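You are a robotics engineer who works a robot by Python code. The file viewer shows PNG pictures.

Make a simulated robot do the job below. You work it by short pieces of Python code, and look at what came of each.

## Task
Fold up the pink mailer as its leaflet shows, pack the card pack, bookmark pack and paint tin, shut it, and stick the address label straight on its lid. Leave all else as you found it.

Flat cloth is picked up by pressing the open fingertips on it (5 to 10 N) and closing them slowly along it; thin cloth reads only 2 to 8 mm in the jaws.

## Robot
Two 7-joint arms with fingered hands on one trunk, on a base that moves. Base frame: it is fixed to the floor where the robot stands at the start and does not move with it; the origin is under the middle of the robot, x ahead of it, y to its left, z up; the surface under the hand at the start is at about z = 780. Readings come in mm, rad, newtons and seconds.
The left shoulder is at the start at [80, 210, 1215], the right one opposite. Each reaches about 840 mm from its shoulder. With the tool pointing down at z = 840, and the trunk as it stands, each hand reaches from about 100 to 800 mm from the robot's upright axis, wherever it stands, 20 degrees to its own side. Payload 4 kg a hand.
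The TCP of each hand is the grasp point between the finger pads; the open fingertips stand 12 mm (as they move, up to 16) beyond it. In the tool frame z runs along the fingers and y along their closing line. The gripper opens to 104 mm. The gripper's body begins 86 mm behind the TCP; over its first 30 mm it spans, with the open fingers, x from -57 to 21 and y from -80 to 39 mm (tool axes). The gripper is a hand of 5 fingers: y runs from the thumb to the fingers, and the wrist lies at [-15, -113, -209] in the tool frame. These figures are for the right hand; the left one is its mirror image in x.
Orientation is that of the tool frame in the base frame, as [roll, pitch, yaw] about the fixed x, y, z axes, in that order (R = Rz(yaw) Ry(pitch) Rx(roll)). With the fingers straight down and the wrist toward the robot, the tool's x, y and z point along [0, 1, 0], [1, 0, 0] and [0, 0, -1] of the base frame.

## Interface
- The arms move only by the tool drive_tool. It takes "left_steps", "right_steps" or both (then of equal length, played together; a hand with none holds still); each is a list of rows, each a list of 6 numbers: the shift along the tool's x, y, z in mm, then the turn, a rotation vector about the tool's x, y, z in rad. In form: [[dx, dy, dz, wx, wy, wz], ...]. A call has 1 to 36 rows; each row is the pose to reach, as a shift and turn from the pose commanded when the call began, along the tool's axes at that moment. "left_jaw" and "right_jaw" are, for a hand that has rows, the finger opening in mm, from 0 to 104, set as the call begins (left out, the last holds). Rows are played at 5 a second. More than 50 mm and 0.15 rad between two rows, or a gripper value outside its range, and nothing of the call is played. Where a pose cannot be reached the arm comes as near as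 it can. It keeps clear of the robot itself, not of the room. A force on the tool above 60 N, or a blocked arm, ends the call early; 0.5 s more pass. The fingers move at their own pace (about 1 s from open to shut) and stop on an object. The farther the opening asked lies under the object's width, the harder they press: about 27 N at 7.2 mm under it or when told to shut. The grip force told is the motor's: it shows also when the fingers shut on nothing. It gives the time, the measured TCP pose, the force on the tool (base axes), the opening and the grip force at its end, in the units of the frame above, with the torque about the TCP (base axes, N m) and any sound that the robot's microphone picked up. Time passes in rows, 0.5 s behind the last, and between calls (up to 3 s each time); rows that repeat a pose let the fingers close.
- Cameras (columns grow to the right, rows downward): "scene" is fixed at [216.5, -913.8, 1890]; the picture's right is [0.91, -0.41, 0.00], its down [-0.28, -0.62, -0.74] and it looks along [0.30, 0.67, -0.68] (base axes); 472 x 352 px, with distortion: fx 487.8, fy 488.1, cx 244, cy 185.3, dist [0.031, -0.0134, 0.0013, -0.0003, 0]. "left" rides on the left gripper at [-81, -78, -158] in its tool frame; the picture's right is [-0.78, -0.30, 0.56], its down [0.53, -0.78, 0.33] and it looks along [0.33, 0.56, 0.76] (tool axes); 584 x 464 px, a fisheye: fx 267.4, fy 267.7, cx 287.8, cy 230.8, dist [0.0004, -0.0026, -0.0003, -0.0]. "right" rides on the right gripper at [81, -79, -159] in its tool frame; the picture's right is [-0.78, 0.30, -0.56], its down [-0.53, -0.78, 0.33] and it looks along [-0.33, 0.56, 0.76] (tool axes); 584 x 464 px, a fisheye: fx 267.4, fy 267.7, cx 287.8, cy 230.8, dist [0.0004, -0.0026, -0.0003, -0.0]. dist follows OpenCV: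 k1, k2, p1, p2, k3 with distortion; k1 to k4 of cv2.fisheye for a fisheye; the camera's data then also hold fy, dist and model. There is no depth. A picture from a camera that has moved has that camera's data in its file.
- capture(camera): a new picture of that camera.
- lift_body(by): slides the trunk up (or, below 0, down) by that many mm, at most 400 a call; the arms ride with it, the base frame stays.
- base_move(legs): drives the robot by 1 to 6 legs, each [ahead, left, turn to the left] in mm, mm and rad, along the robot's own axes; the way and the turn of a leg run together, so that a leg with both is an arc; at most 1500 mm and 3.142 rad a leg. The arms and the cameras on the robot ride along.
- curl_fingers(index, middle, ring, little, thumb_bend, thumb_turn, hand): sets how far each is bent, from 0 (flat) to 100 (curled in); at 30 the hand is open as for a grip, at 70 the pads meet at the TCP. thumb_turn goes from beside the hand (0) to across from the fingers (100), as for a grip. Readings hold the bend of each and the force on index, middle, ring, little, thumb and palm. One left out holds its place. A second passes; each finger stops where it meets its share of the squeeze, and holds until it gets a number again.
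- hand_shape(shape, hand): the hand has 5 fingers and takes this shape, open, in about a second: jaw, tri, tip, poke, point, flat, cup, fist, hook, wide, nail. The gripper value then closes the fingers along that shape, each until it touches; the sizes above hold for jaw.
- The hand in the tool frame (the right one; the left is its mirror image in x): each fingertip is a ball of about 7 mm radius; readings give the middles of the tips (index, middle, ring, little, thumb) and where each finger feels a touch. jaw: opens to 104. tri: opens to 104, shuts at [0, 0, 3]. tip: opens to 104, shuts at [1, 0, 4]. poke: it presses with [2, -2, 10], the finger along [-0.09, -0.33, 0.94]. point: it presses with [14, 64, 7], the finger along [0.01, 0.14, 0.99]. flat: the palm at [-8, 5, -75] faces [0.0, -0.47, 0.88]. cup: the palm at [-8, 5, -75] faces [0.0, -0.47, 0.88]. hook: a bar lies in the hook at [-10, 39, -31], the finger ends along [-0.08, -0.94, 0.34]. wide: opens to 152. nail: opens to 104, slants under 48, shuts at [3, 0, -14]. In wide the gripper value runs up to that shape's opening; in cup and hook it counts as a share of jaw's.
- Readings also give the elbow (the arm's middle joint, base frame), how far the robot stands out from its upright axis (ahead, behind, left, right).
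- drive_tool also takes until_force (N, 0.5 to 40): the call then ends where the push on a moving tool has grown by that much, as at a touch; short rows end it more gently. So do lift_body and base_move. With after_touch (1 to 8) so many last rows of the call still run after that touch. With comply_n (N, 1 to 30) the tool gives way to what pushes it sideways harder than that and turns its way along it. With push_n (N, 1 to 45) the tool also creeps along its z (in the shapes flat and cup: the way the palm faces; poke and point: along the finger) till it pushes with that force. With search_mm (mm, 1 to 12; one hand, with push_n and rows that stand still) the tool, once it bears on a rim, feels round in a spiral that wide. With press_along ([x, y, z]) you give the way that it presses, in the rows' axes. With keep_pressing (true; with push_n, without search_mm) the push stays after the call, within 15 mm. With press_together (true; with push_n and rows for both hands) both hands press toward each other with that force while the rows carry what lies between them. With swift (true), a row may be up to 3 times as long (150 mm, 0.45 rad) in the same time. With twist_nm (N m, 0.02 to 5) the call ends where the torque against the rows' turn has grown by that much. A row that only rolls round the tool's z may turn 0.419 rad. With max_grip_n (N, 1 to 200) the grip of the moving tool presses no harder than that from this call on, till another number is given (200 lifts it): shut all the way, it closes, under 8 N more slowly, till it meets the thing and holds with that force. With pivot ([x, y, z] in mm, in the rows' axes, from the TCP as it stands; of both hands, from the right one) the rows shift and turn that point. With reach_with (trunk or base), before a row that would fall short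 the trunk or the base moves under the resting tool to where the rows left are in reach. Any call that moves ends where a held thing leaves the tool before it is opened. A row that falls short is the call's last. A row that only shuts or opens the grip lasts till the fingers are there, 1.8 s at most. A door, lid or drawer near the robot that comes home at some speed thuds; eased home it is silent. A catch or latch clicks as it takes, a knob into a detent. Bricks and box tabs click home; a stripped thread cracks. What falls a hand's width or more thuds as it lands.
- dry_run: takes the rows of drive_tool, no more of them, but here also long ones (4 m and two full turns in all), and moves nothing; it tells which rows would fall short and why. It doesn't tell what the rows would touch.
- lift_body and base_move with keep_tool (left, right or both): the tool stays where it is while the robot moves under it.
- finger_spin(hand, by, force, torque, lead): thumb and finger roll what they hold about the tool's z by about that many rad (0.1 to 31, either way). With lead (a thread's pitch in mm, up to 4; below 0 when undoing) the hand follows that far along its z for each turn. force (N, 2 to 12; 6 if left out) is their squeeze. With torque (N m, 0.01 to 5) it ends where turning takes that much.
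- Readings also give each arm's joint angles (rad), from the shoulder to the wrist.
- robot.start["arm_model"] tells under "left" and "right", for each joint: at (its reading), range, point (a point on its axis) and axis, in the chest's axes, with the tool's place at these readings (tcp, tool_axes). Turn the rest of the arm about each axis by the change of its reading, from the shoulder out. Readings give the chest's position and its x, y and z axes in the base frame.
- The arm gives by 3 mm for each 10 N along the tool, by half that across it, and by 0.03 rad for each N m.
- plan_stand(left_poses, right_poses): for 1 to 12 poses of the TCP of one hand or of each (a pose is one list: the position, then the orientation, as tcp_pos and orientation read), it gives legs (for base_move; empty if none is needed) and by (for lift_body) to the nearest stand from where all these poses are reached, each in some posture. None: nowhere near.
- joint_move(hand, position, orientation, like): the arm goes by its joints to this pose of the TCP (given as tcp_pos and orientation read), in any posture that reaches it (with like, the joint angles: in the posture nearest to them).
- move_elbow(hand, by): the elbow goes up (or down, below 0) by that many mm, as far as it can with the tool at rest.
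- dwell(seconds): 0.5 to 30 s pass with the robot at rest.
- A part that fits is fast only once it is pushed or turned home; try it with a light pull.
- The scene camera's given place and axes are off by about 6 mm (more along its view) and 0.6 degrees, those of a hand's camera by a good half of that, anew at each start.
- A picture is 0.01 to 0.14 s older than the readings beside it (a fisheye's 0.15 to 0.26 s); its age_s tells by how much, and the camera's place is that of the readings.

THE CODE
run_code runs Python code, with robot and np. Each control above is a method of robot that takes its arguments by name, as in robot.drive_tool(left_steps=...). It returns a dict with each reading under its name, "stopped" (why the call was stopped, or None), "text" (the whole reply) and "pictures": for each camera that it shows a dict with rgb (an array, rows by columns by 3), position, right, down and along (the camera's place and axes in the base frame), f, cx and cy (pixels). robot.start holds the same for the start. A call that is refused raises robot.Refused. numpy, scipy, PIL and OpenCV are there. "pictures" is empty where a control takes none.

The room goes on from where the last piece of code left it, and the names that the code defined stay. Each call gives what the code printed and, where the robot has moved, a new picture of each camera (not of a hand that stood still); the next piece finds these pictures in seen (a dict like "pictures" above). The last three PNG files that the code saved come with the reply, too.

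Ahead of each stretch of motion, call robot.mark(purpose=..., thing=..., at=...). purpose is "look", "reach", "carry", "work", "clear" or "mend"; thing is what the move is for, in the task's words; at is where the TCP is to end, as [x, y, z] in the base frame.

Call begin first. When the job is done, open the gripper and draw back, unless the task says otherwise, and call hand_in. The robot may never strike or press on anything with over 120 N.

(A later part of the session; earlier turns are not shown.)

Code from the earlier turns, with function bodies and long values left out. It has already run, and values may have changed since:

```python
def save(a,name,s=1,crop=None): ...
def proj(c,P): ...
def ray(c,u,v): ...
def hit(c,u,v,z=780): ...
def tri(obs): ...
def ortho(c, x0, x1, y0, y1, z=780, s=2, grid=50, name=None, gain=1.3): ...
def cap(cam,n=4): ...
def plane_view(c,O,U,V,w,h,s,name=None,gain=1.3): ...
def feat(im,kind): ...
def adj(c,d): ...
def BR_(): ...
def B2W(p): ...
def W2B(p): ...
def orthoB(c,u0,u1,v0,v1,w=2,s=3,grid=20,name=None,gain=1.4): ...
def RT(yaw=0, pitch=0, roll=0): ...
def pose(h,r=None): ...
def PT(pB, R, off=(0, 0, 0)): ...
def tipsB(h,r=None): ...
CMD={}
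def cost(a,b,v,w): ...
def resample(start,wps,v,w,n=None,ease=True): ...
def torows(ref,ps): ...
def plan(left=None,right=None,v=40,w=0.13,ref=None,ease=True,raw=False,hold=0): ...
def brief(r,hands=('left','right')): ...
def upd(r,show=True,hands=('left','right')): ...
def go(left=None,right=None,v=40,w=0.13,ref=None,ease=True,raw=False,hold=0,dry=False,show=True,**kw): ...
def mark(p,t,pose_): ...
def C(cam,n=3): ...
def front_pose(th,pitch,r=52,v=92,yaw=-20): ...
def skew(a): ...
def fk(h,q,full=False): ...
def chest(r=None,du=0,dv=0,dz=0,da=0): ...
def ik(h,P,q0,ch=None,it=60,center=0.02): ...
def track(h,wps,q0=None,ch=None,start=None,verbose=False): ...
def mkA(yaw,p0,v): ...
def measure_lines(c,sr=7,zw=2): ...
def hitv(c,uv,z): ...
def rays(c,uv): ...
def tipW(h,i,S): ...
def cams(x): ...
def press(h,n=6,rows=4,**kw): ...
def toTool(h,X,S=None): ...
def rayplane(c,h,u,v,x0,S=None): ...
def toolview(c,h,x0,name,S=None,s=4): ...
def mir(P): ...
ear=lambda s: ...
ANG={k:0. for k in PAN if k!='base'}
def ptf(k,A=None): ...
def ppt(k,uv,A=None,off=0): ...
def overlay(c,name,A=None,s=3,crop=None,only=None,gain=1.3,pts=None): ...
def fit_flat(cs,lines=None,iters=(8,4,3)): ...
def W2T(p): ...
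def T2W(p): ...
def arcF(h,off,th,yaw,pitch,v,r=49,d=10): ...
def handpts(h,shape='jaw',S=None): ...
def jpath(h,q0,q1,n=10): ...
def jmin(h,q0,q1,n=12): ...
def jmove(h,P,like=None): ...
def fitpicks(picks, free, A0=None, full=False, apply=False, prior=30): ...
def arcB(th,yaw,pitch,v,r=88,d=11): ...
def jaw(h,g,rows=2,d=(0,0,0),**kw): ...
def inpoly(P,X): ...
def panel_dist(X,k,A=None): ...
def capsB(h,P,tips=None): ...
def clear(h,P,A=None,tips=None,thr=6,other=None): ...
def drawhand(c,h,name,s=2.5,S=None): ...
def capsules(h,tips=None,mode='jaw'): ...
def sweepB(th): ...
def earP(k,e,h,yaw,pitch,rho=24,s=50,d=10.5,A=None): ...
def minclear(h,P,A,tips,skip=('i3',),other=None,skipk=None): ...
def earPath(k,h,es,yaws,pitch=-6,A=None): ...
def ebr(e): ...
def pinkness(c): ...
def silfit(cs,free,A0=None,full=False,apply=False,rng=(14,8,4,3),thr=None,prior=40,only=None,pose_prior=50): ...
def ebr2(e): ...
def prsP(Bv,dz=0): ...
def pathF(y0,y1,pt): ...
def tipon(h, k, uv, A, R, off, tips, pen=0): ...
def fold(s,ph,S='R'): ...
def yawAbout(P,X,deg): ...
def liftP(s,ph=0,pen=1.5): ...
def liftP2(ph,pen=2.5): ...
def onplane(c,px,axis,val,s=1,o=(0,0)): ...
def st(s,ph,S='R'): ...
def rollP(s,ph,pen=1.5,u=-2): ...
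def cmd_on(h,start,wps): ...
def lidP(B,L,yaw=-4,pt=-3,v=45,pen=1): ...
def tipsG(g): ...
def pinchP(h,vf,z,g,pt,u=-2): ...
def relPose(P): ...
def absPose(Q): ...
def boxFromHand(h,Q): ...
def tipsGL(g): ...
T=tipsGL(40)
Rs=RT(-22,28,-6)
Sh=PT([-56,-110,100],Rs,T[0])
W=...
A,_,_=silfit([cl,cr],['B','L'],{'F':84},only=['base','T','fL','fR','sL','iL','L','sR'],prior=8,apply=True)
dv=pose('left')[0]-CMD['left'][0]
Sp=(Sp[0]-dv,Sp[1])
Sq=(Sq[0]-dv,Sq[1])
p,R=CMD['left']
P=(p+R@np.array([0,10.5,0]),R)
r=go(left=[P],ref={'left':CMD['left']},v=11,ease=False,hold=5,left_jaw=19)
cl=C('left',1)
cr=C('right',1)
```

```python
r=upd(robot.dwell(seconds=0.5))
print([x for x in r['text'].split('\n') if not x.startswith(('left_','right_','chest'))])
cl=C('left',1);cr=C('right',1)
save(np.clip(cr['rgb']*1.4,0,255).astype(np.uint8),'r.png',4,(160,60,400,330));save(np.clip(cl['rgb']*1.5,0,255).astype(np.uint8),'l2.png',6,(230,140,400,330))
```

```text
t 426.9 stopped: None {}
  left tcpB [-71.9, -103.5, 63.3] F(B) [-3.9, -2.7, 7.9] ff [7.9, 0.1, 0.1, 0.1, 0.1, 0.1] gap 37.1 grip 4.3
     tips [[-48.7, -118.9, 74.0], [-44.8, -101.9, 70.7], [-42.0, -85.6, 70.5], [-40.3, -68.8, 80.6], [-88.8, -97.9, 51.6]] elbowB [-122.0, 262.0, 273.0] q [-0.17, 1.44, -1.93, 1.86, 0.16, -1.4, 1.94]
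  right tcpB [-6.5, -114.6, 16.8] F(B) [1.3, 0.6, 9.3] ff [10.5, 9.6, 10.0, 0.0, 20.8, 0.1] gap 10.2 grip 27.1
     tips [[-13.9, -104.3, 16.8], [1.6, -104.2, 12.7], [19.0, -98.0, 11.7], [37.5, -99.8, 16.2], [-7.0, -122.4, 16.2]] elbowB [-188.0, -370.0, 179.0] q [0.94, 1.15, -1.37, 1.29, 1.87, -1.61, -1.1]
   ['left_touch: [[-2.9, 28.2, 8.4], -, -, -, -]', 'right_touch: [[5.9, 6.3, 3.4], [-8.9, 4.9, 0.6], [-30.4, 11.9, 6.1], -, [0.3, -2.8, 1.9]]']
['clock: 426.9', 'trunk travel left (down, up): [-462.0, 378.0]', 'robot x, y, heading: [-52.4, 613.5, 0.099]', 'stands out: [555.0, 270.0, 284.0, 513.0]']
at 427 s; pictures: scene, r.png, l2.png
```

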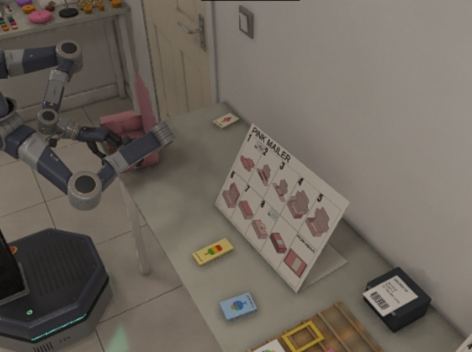

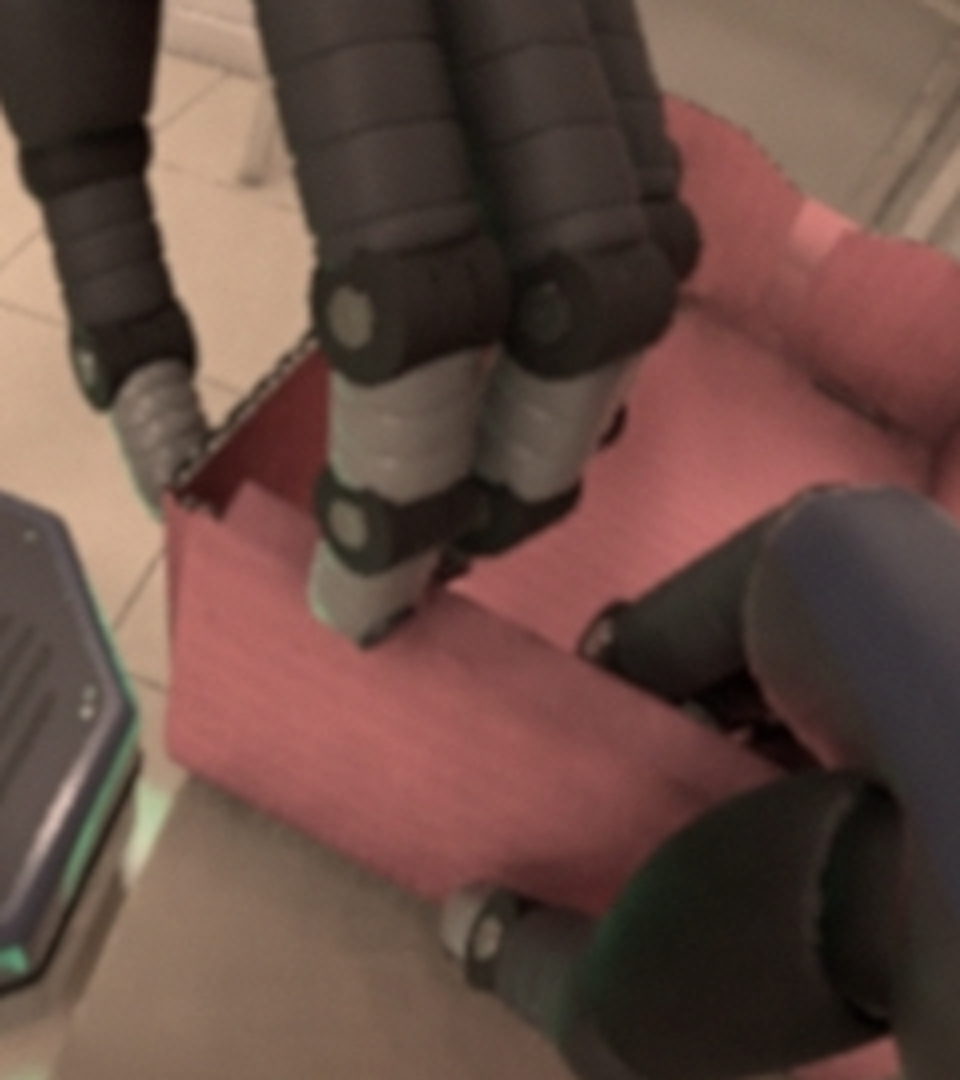

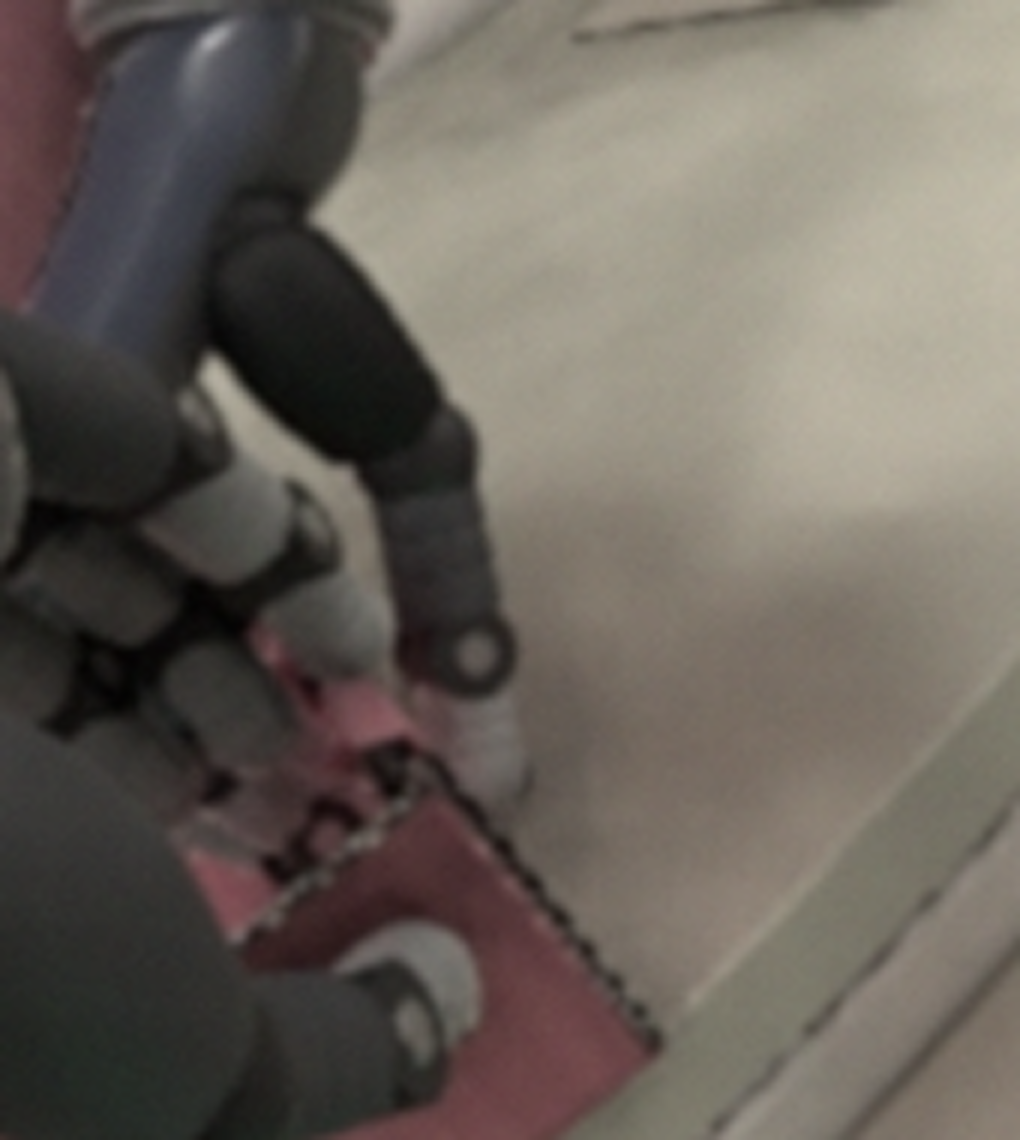

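```python
T=tipsGL(19);Rs=RT(-20,28,-5)
P1=PT([-58,-112,86],Rs,T[0]);P1=(P1[0]-dv,P1[1])
r=go(left=[P1],ref={'left':CMD['left']},v=8,ease=False,hold=3,left_jaw=19)
P2=PT([-47,-112,84],Rs,T[0]);P2=(P2[0]-dv,P2[1])
r=go(left=[P2],ref={'left':CMD['left']},v=4,ease=False,hold=1)
print([x for x in r['text'].split('\n') if not x.startswith(('left_','right_','chest'))],r['right_contact_force'],r['right_finger_gap'])
cl=C('left',1);cr=C('right',1)
save(np.clip(cr['rgb']*1.4,0,255).astype(np.uint8),'r.png',4,(160,60,400,330));save(np.clip(cl['rgb']*1.5,0,255).astype(np.uint8),'l2.png',6,(230,140,400,330))
```

```text
t 428.2 stopped: stopped in row 5 (left hand): the held thing left the tool; the commanded pose is now the measured one {}
  left tcpB [-74.3, -102.6, 78.4] F(B) [-1.8, 0.1, 3.4] ff [0.0, 0.0, 0.1, 0.0, 3.7, 0.1] gap 26.9 grip 7.7
     tips [[-59.0, -113.7, 85.1], [-52.9, -98.2, 83.6], [-49.6, -82.9, 83.2], [-47.4, -64.9, 93.5], [-85.1, -99.8, 71.4]] elbowB [-119.0, 252.0, 284.0] q [-0.2, 1.48, -1.88, 1.88, 0.24, -1.45, 1.9]
   ['left_touch: [-, -, -, -, [0.6, -11.5, 5.8]]', 'right_touch: [[5.8, 8.0, 3.2], [-9.1, 4.5, 1.1], [-29.9, 11.6, 7.0], -, [0.3, -3.2, 1.9]]', "left joints allow a turn about the tool's z of: [1.396, -1.571]", 'stopped in row 5 (left hand): the held thing left the tool; the commanded pose is now the measured one']
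t 429.7 stopped: None {}
  left tcpB [-62.1, -102.4, 75.6] F(B) [-1.6, 0.9, 1.1] ff [1.0, 0.1, 0.1, 0.1, 1.3, 0.0] gap 19.1 grip 0.0
     tips [[-48.6, -113.5, 79.8], [-43.2, -97.2, 78.5], [-37.4, -82.7, 80.4], [-35.2, -64.7, 90.7], [-79.7, -96.2, 61.7]] elbowB [-122.0, 257.0, 283.0] q [-0.18, 1.48, -1.88, 1.85, 0.23, -1.41, 1.9]
   ['left_touch: [[-2.8, 16.5, 11.8], -, -, -, [3.1, -16.4, 6.9]]', 'right_touch: [[5.8, 6.2, 3.1], [-10.0, 4.7, 0.7], [-29.5, 10.8, 6.7], -, [-0.3, -2.8, 1.3]]', "left joints allow a turn about the tool's z of: [1.396, -1.571]"]
['clock: 429.7', "left joints allow a turn about the tool's z of: [1.396, -1.571]", 'trunk travel left (down, up): [-460.0, 380.0]', 'robot x, y, heading: [-52.4, 613.5, 0.099]', 'stands out: [555.0, 270.0, 284.0, 515.0]'] [1.8, -1.0, 3.4] 10.3
at 430 s; pictures: scene, left, r.png, l2.png
```

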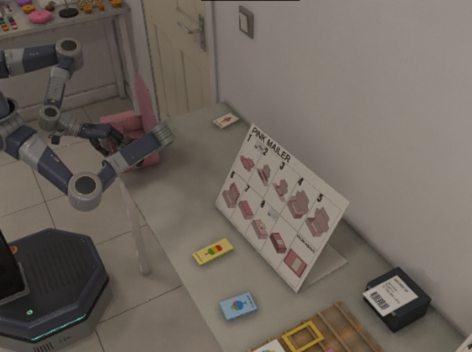

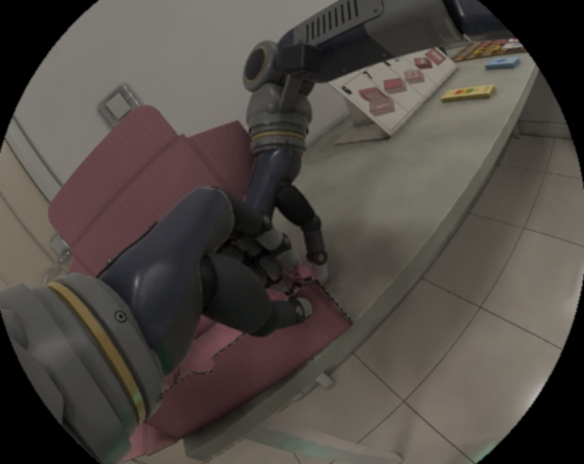

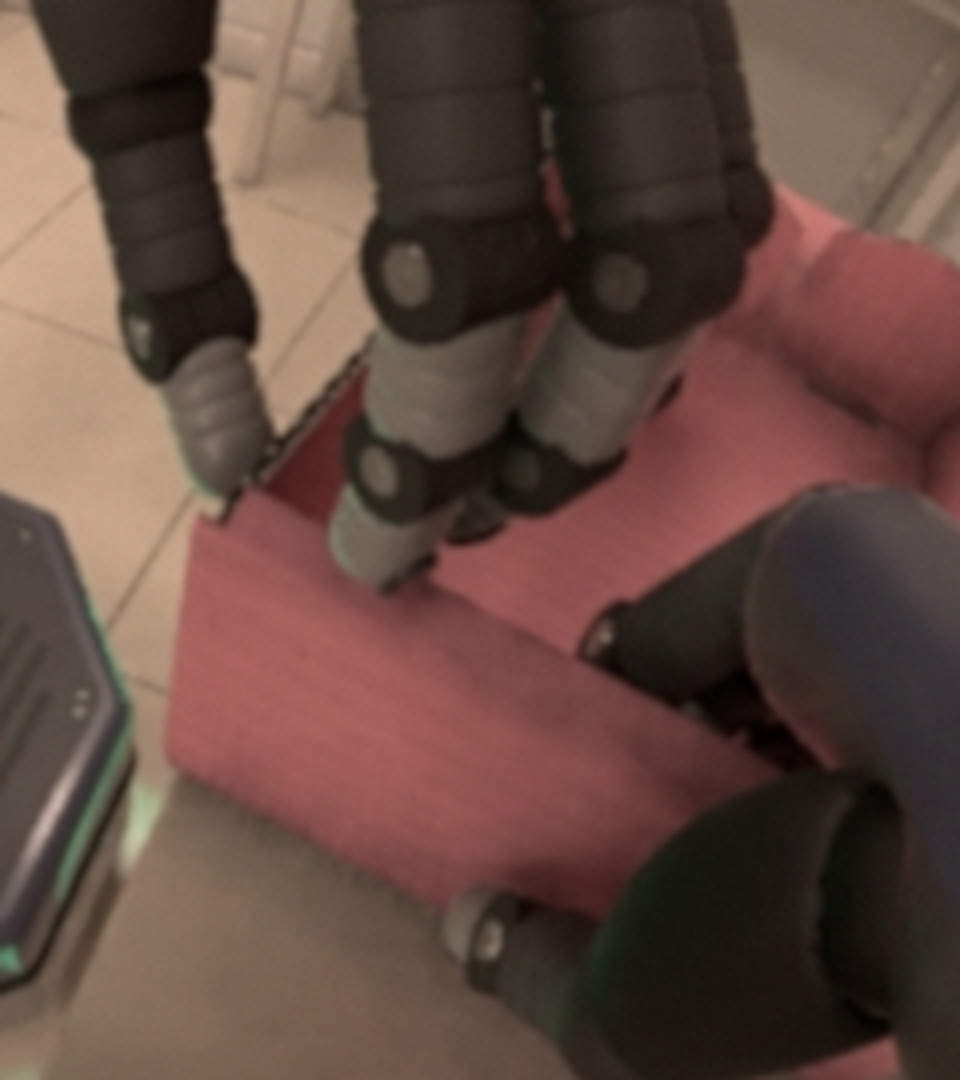

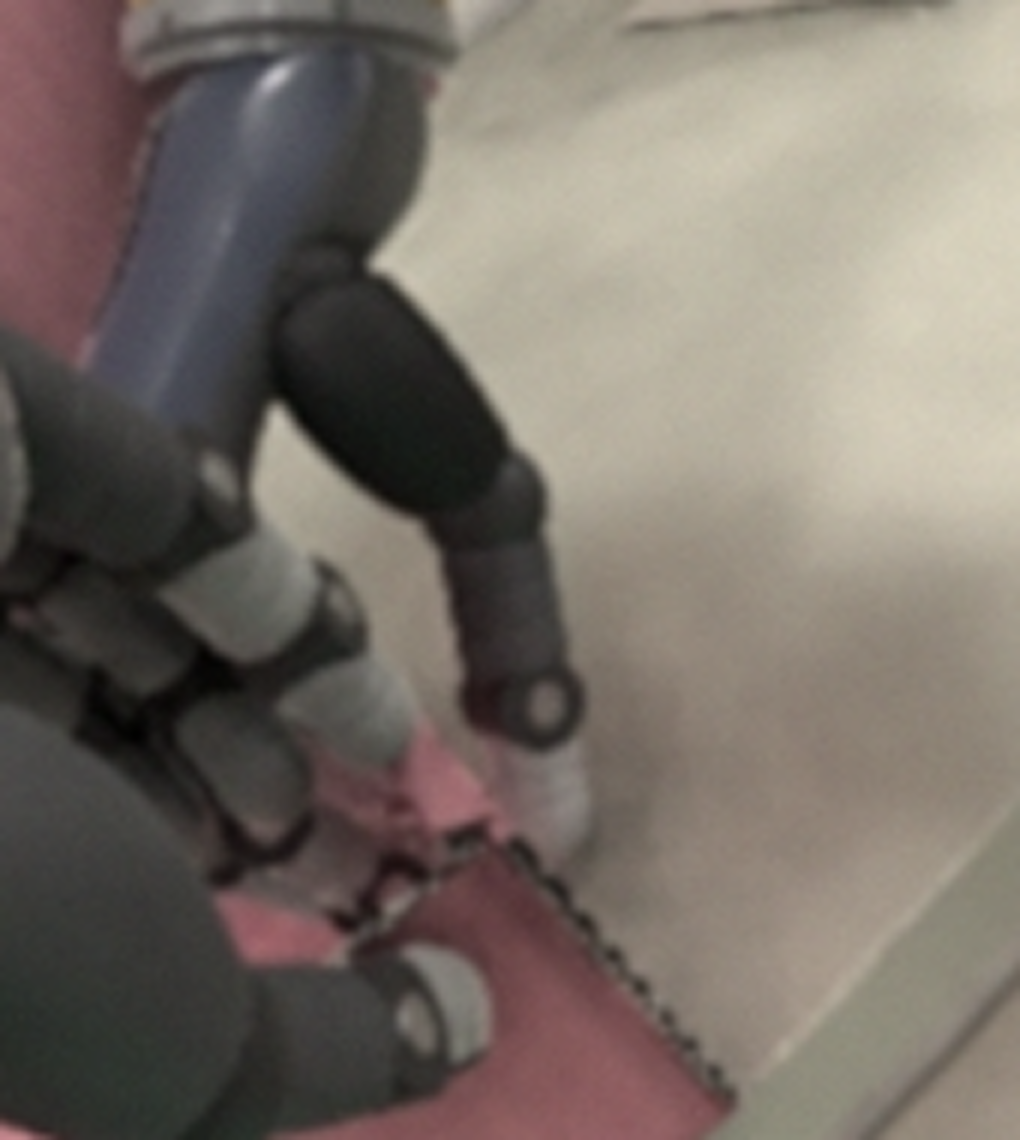

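```python
p,R=pose('left');P=(p+BR_()@[-2.5,2.0,-17],R)
mark('work','mailer right strip',P)
r=go(left=[P],v=3,ease=False,hold=1)
print([x for x in r['text'].split('\n') if not x.startswith(('left_','right_','chest'))],r['right_contact_force'],r['right_finger_gap'])
cl=C('left',1);cr=C('right',1)
save(np.clip(cr['rgb']*1.4,0,255).astype(np.uint8),'r.png',4,(160,60,400,330));save(np.clip(cl['rgb']*1.5,0,255).astype(np.uint8),'l2.png',6,(230,140,400,330))
```

```text
t 431.6 stopped: None {}
  left tcpB [-66.7, -100.7, 71.8] F(B) [-6.6, 2.1, 24.9] ff [25.0, 0.0, 0.1, 0.0, 3.1, 0.0] gap 18.9 grip 0.1
     tips [[-49.1, -113.3, 78.1], [-47.9, -95.4, 75.1], [-42.0, -80.9, 76.9], [-40.1, -62.7, 86.9], [-79.4, -96.4, 61.8]] elbowB [-120.0, 257.0, 281.0] q [-0.18, 1.45, -1.92, 1.85, 0.15, -1.42, 1.94]
   ['left_touch: [[-2.0, 21.8, 11.6], -, -, -, [2.3, -11.9, 5.8]]', 'right_touch: [[7.3, 6.6, 1.9], [-10.5, 4.5, 0.6], [-30.1, 11.1, 6.9], -, [-0.4, -4.1, 1.7]]', "left joints allow a turn about the tool's z of: [1.92, -1.571]"]
['clock: 431.6', "left joints allow a turn about the tool's z of: [1.92, -1.571]", 'trunk travel left (down, up): [-460.0, 380.0]', 'robot x, y, heading: [-52.4, 613.5, 0.099]', 'stands out: [554.0, 270.0, 285.0, 513.0]'] [5.9, -1.4, 1.4] 10.1
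at 432 s; pictures: scene, left, r.png, l2.png
```

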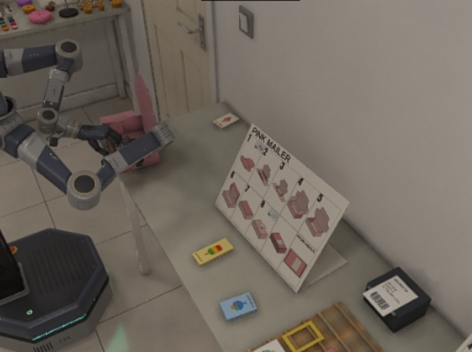

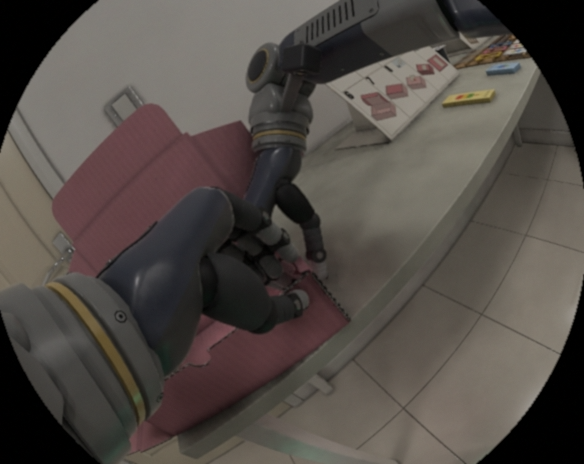

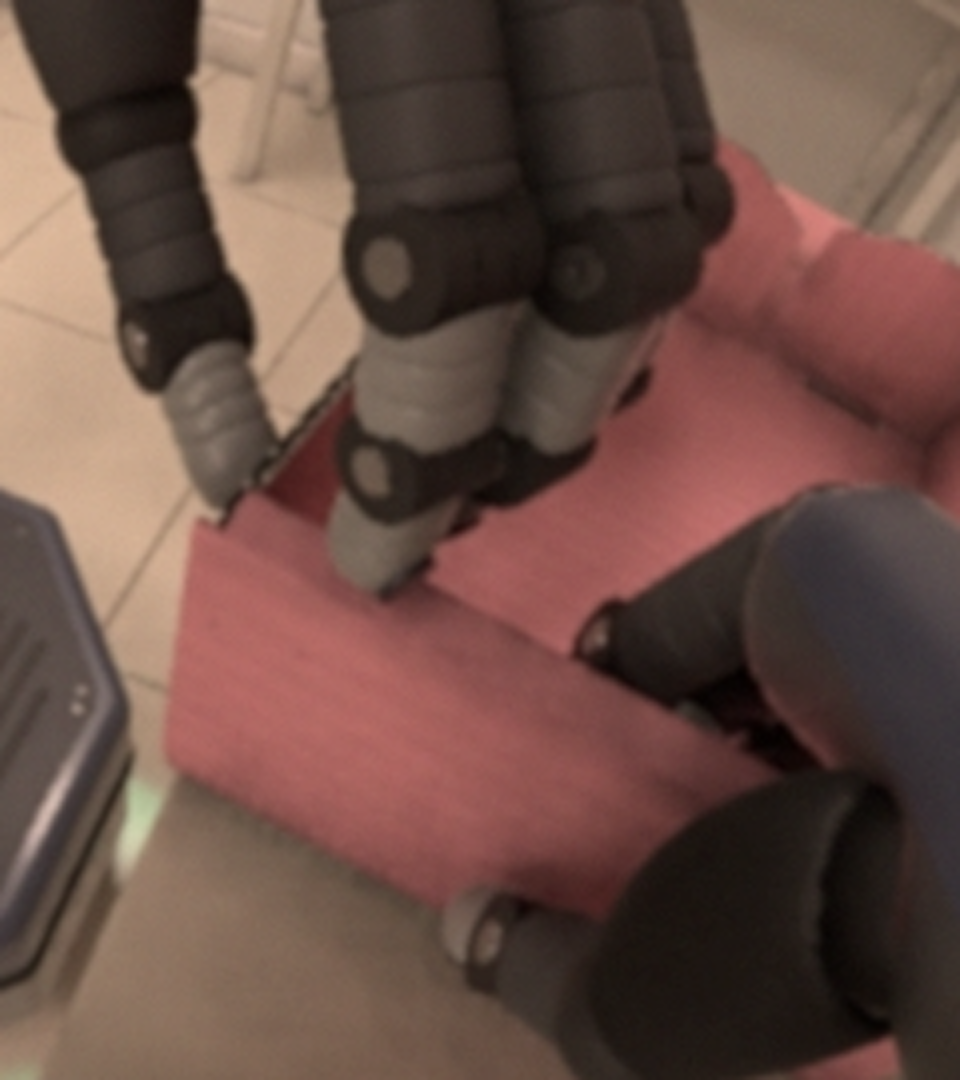

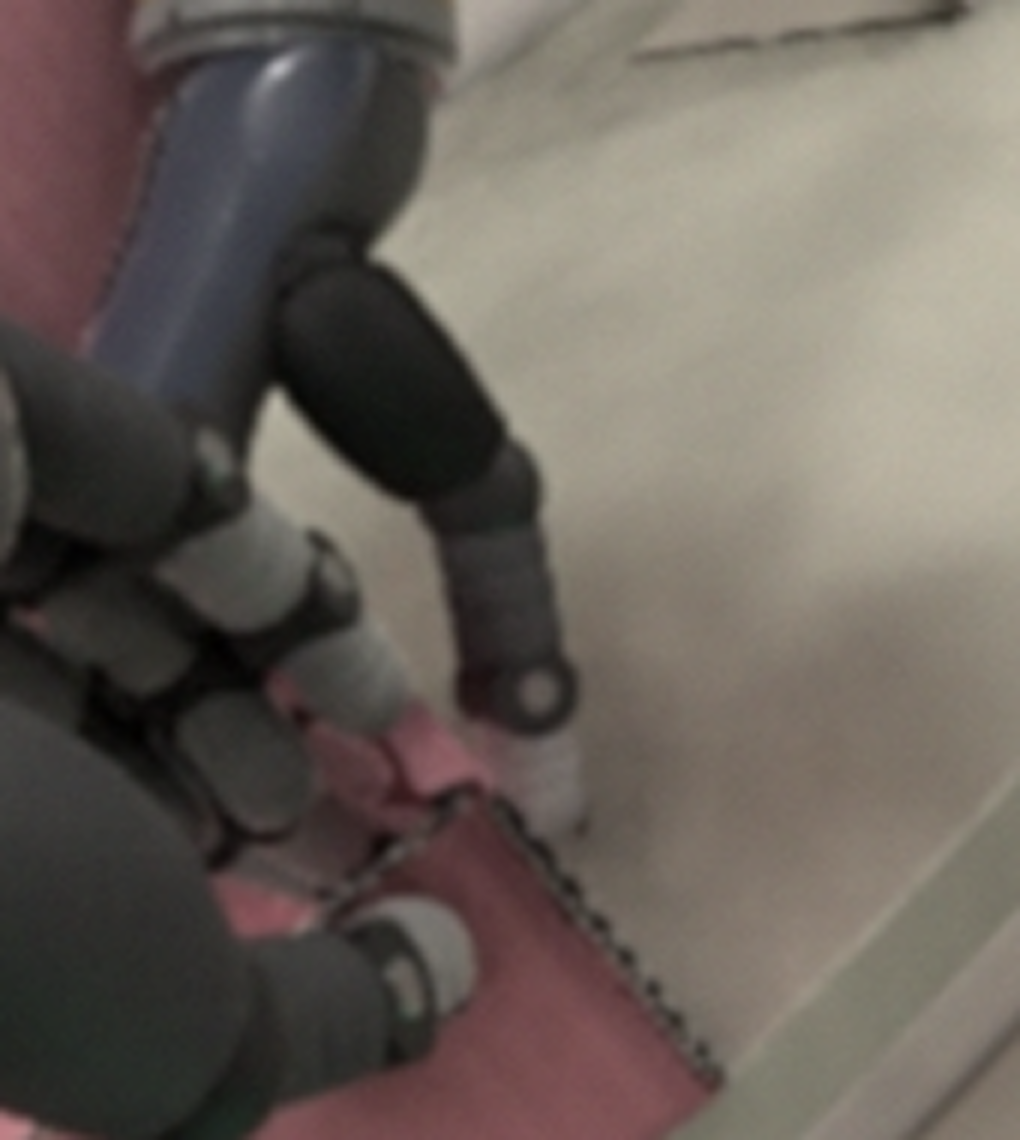

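```python
mark('work','mailer right inner flap',pose('right'))
r=jaw('right',20,rows=6)
print([x for x in r['text'].split('\n') if not x.startswith(('left_','right_','chest'))],r['left_contact_force'],tipsB('left')[0])
cl=C('left',1);cr=C('right',1)
save(np.clip(cr['rgb']*1.4,0,255).astype(np.uint8),'r.png',4,(160,60,400,330));save(np.clip(cl['rgb']*1.5,0,255).astype(np.uint8),'l2.png',6,(230,140,400,330))
```

```text
t 433.9 stopped: None {}
  right tcpB [-7.8, -115.1, 18.5] F(B) [-0.8, -0.2, 0.8] ff [0.2, 0.2, 1.6, 0.0, 0.1, 0.0] gap 18.2 grip 0.1
     tips [[-16.4, -103.1, 18.6], [-0.6, -101.9, 14.3], [15.2, -94.6, 12.5], [35.1, -95.5, 17.7], [-7.0, -127.8, 15.4]] elbowB [-189.0, -374.0, 180.0] q [0.94, 1.14, -1.37, 1.28, 1.87, -1.61, -1.11]
   ['left_touch: [[-2.9, 20.1, 11.8], -, -, -, [1.8, -13.7, 5.6]]', 'right_touch: [-, -, [-30.6, 17.5, 8.9], -, -]', "right joints allow a turn about the tool's z of: [4.014, -1.745]"]
['clock: 433.9', "right joints allow a turn about the tool's z of: [4.014, -1.745]", 'trunk travel left (down, up): [-465.0, 375.0]', 'robot x, y, heading: [-52.4, 613.5, 0.099]', 'stands out: [554.0, 270.0, 285.0, 512.0]'] [-1.8, 0.1, 25.4] [ -50.20330019 -113.9758941    79.70502901]
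at 434 s; pictures: scene, right, r.png, l2.png
```

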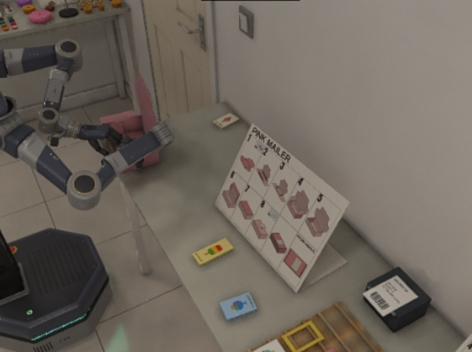

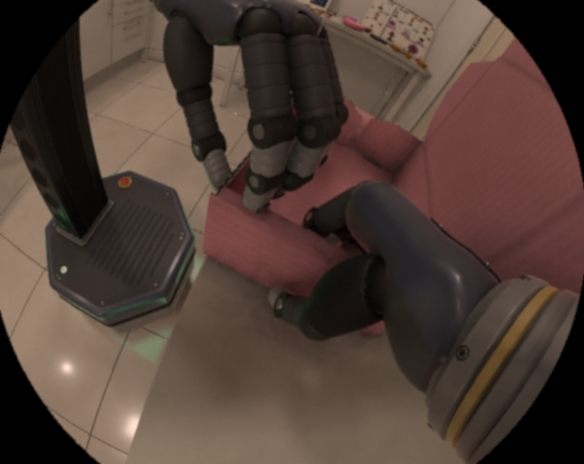

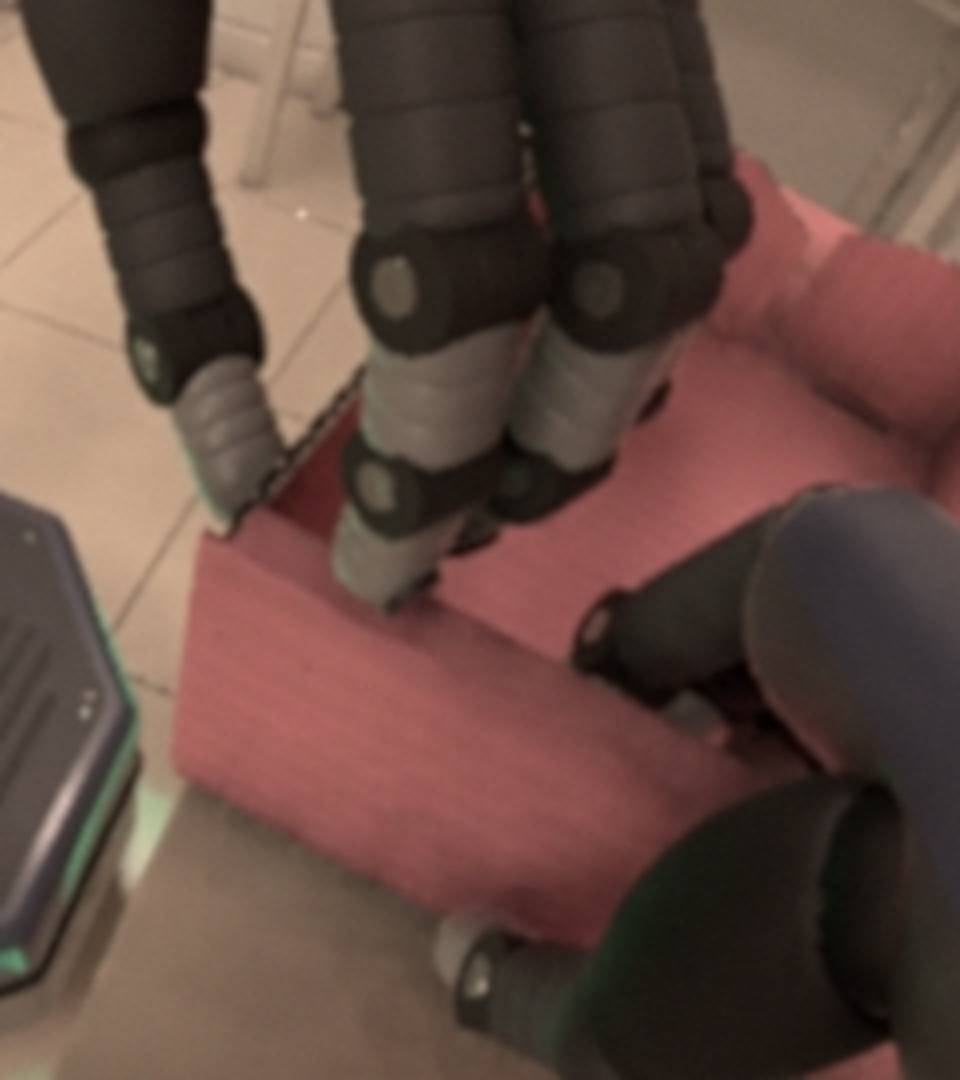

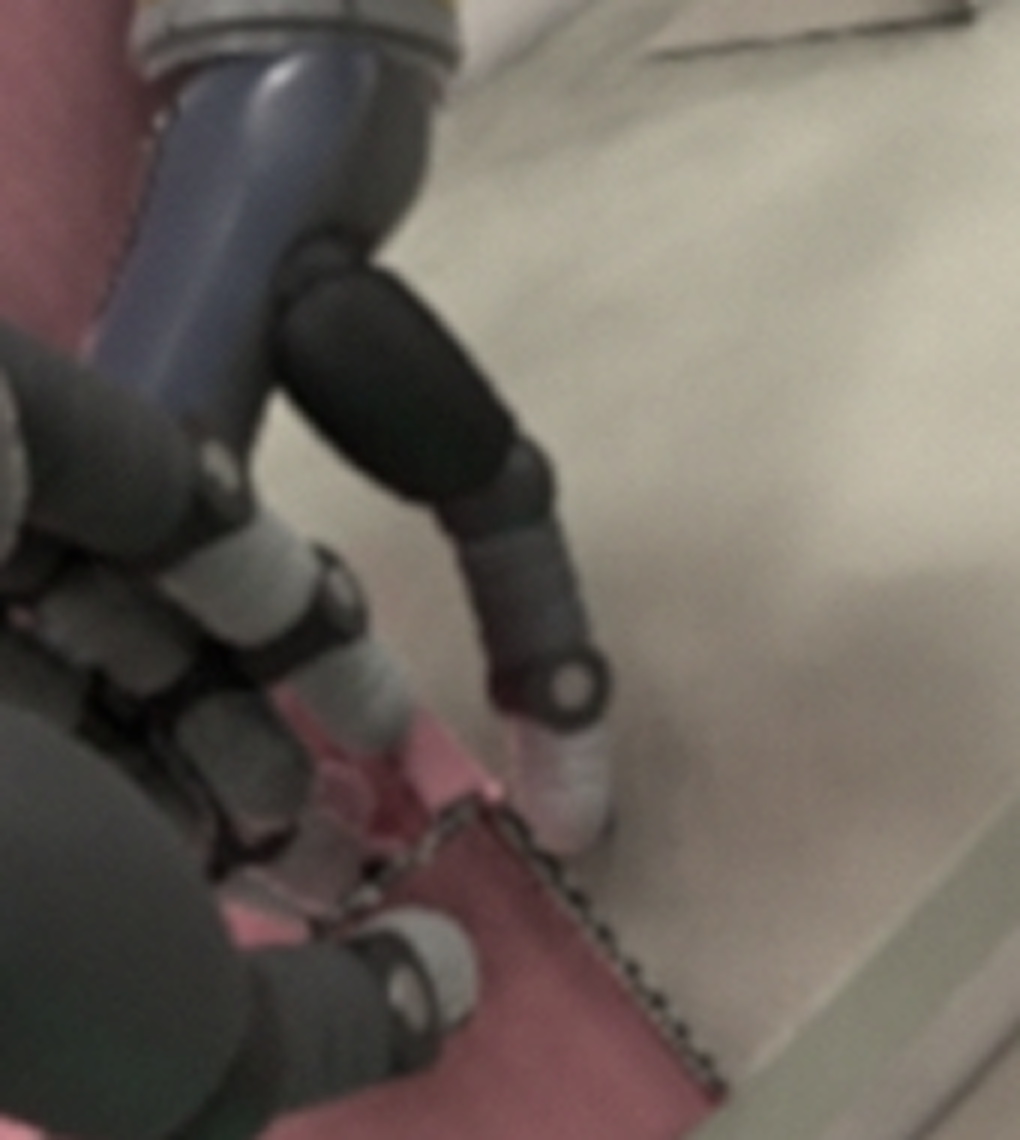

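```python
Pr=PT([-9,-112,27],RT(90,4,10))
r=go(right=[Pr],v=4,w=.05,ease=False,hold=1,right_jaw=38)
print([x for x in r['text'].split('\n') if not x.startswith(('left_','right_','chest'))],r['left_contact_force'])
c0=C('left',1)
p,R=pose('left');P=(p+BR_()@[-8,3,14],R)
r=go(left=[P],ref={'left':CMD['left']},v=6,ease=False,hold=1)
print([x for x in r['text'].split('\n') if not x.startswith(('left_','right_','chest'))],r['right_finger forces'],r['right_touch'])
cl=C('left',1);cr=C('right',1)
save(np.clip(cr['rgb']*1.4,0,255).astype(np.uint8),'r.png',4,(160,60,400,330));save(np.clip(cl['rgb']*1.5,0,255).astype(np.uint8),'l2.png',6,(230,160,400,350))
```

```text
t 436.2 stopped: None {}
  right tcpB [-9.0, -112.0, 24.4] F(B) [0.2, 0.3, -0.7] ff [0.0, 0.0, 0.0, 0.0, 0.1, 0.0] gap 38.2 grip 0.1
     tips [[-14.9, -86.1, 22.7], [1.0, -85.7, 19.9], [19.1, -84.3, 20.7], [35.5, -84.7, 30.2], [-9.5, -139.1, 20.0]] elbowB [-215.0, -388.0, 173.0] q [1.06, 1.11, -1.37, 1.46, 1.79, -1.5, -1.02]
   ['left_touch: [[-4.3, 18.5, 12.1], -, -, -, [1.3, -13.2, 6.1]]', "right joints allow a turn about the tool's z of: [3.665, -2.094]"]
['clock: 436.2', "right joints allow a turn about the tool's z of: [3.665, -2.094]", 'trunk travel left (down, up): [-465.0, 375.0]', 'robot x, y, heading: [-52.4, 613.5, 0.099]', 'stands out: [515.0, 270.0, 285.0, 524.0]'] [-1.1, 0.9, 25.6]
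t 438.2 stopped: None {}
  left tcpB [-72.4, -97.2, 86.1] F(B) [0.8, 0.0, -1.2] ff [0.0, 0.0, 0.1, 0.0, 0.0, 0.0] gap 19.7 grip 0.1
     tips [[-59.3, -107.9, 91.2], [-52.9, -92.4, 90.1], [-48.0, -77.2, 91.2], [-46.2, -59.0, 101.3], [-85.5, -93.3, 75.1]] elbowB [-123.0, 259.0, 285.0] q [-0.18, 1.46, -1.89, 1.9, 0.18, -1.47, 1.92]
   ['right_touch: [[7.6, 20.6, 7.4], -, -, -, [-2.7, -21.5, 1.7]]', "left joints allow a turn about the tool's z of: [1.396, -1.396]"]
['clock: 438.2', "left joints allow a turn about the tool's z of: [1.396, -1.396]", 'trunk travel left (down, up): [-465.0, 375.0]', 'robot x, y, heading: [-52.4, 613.5, 0.099]', 'stands out: [516.0, 270.0, 284.0, 525.0]'] [0.7, 0.1, 0.1, 0.1, 0.4, 0.1] [[7.6, 20.6, 7.4], None, None, None, [-2.7, -21.5, 1.7]]
at 438 s; pictures: scene, right, left, r.png, l2.png
```

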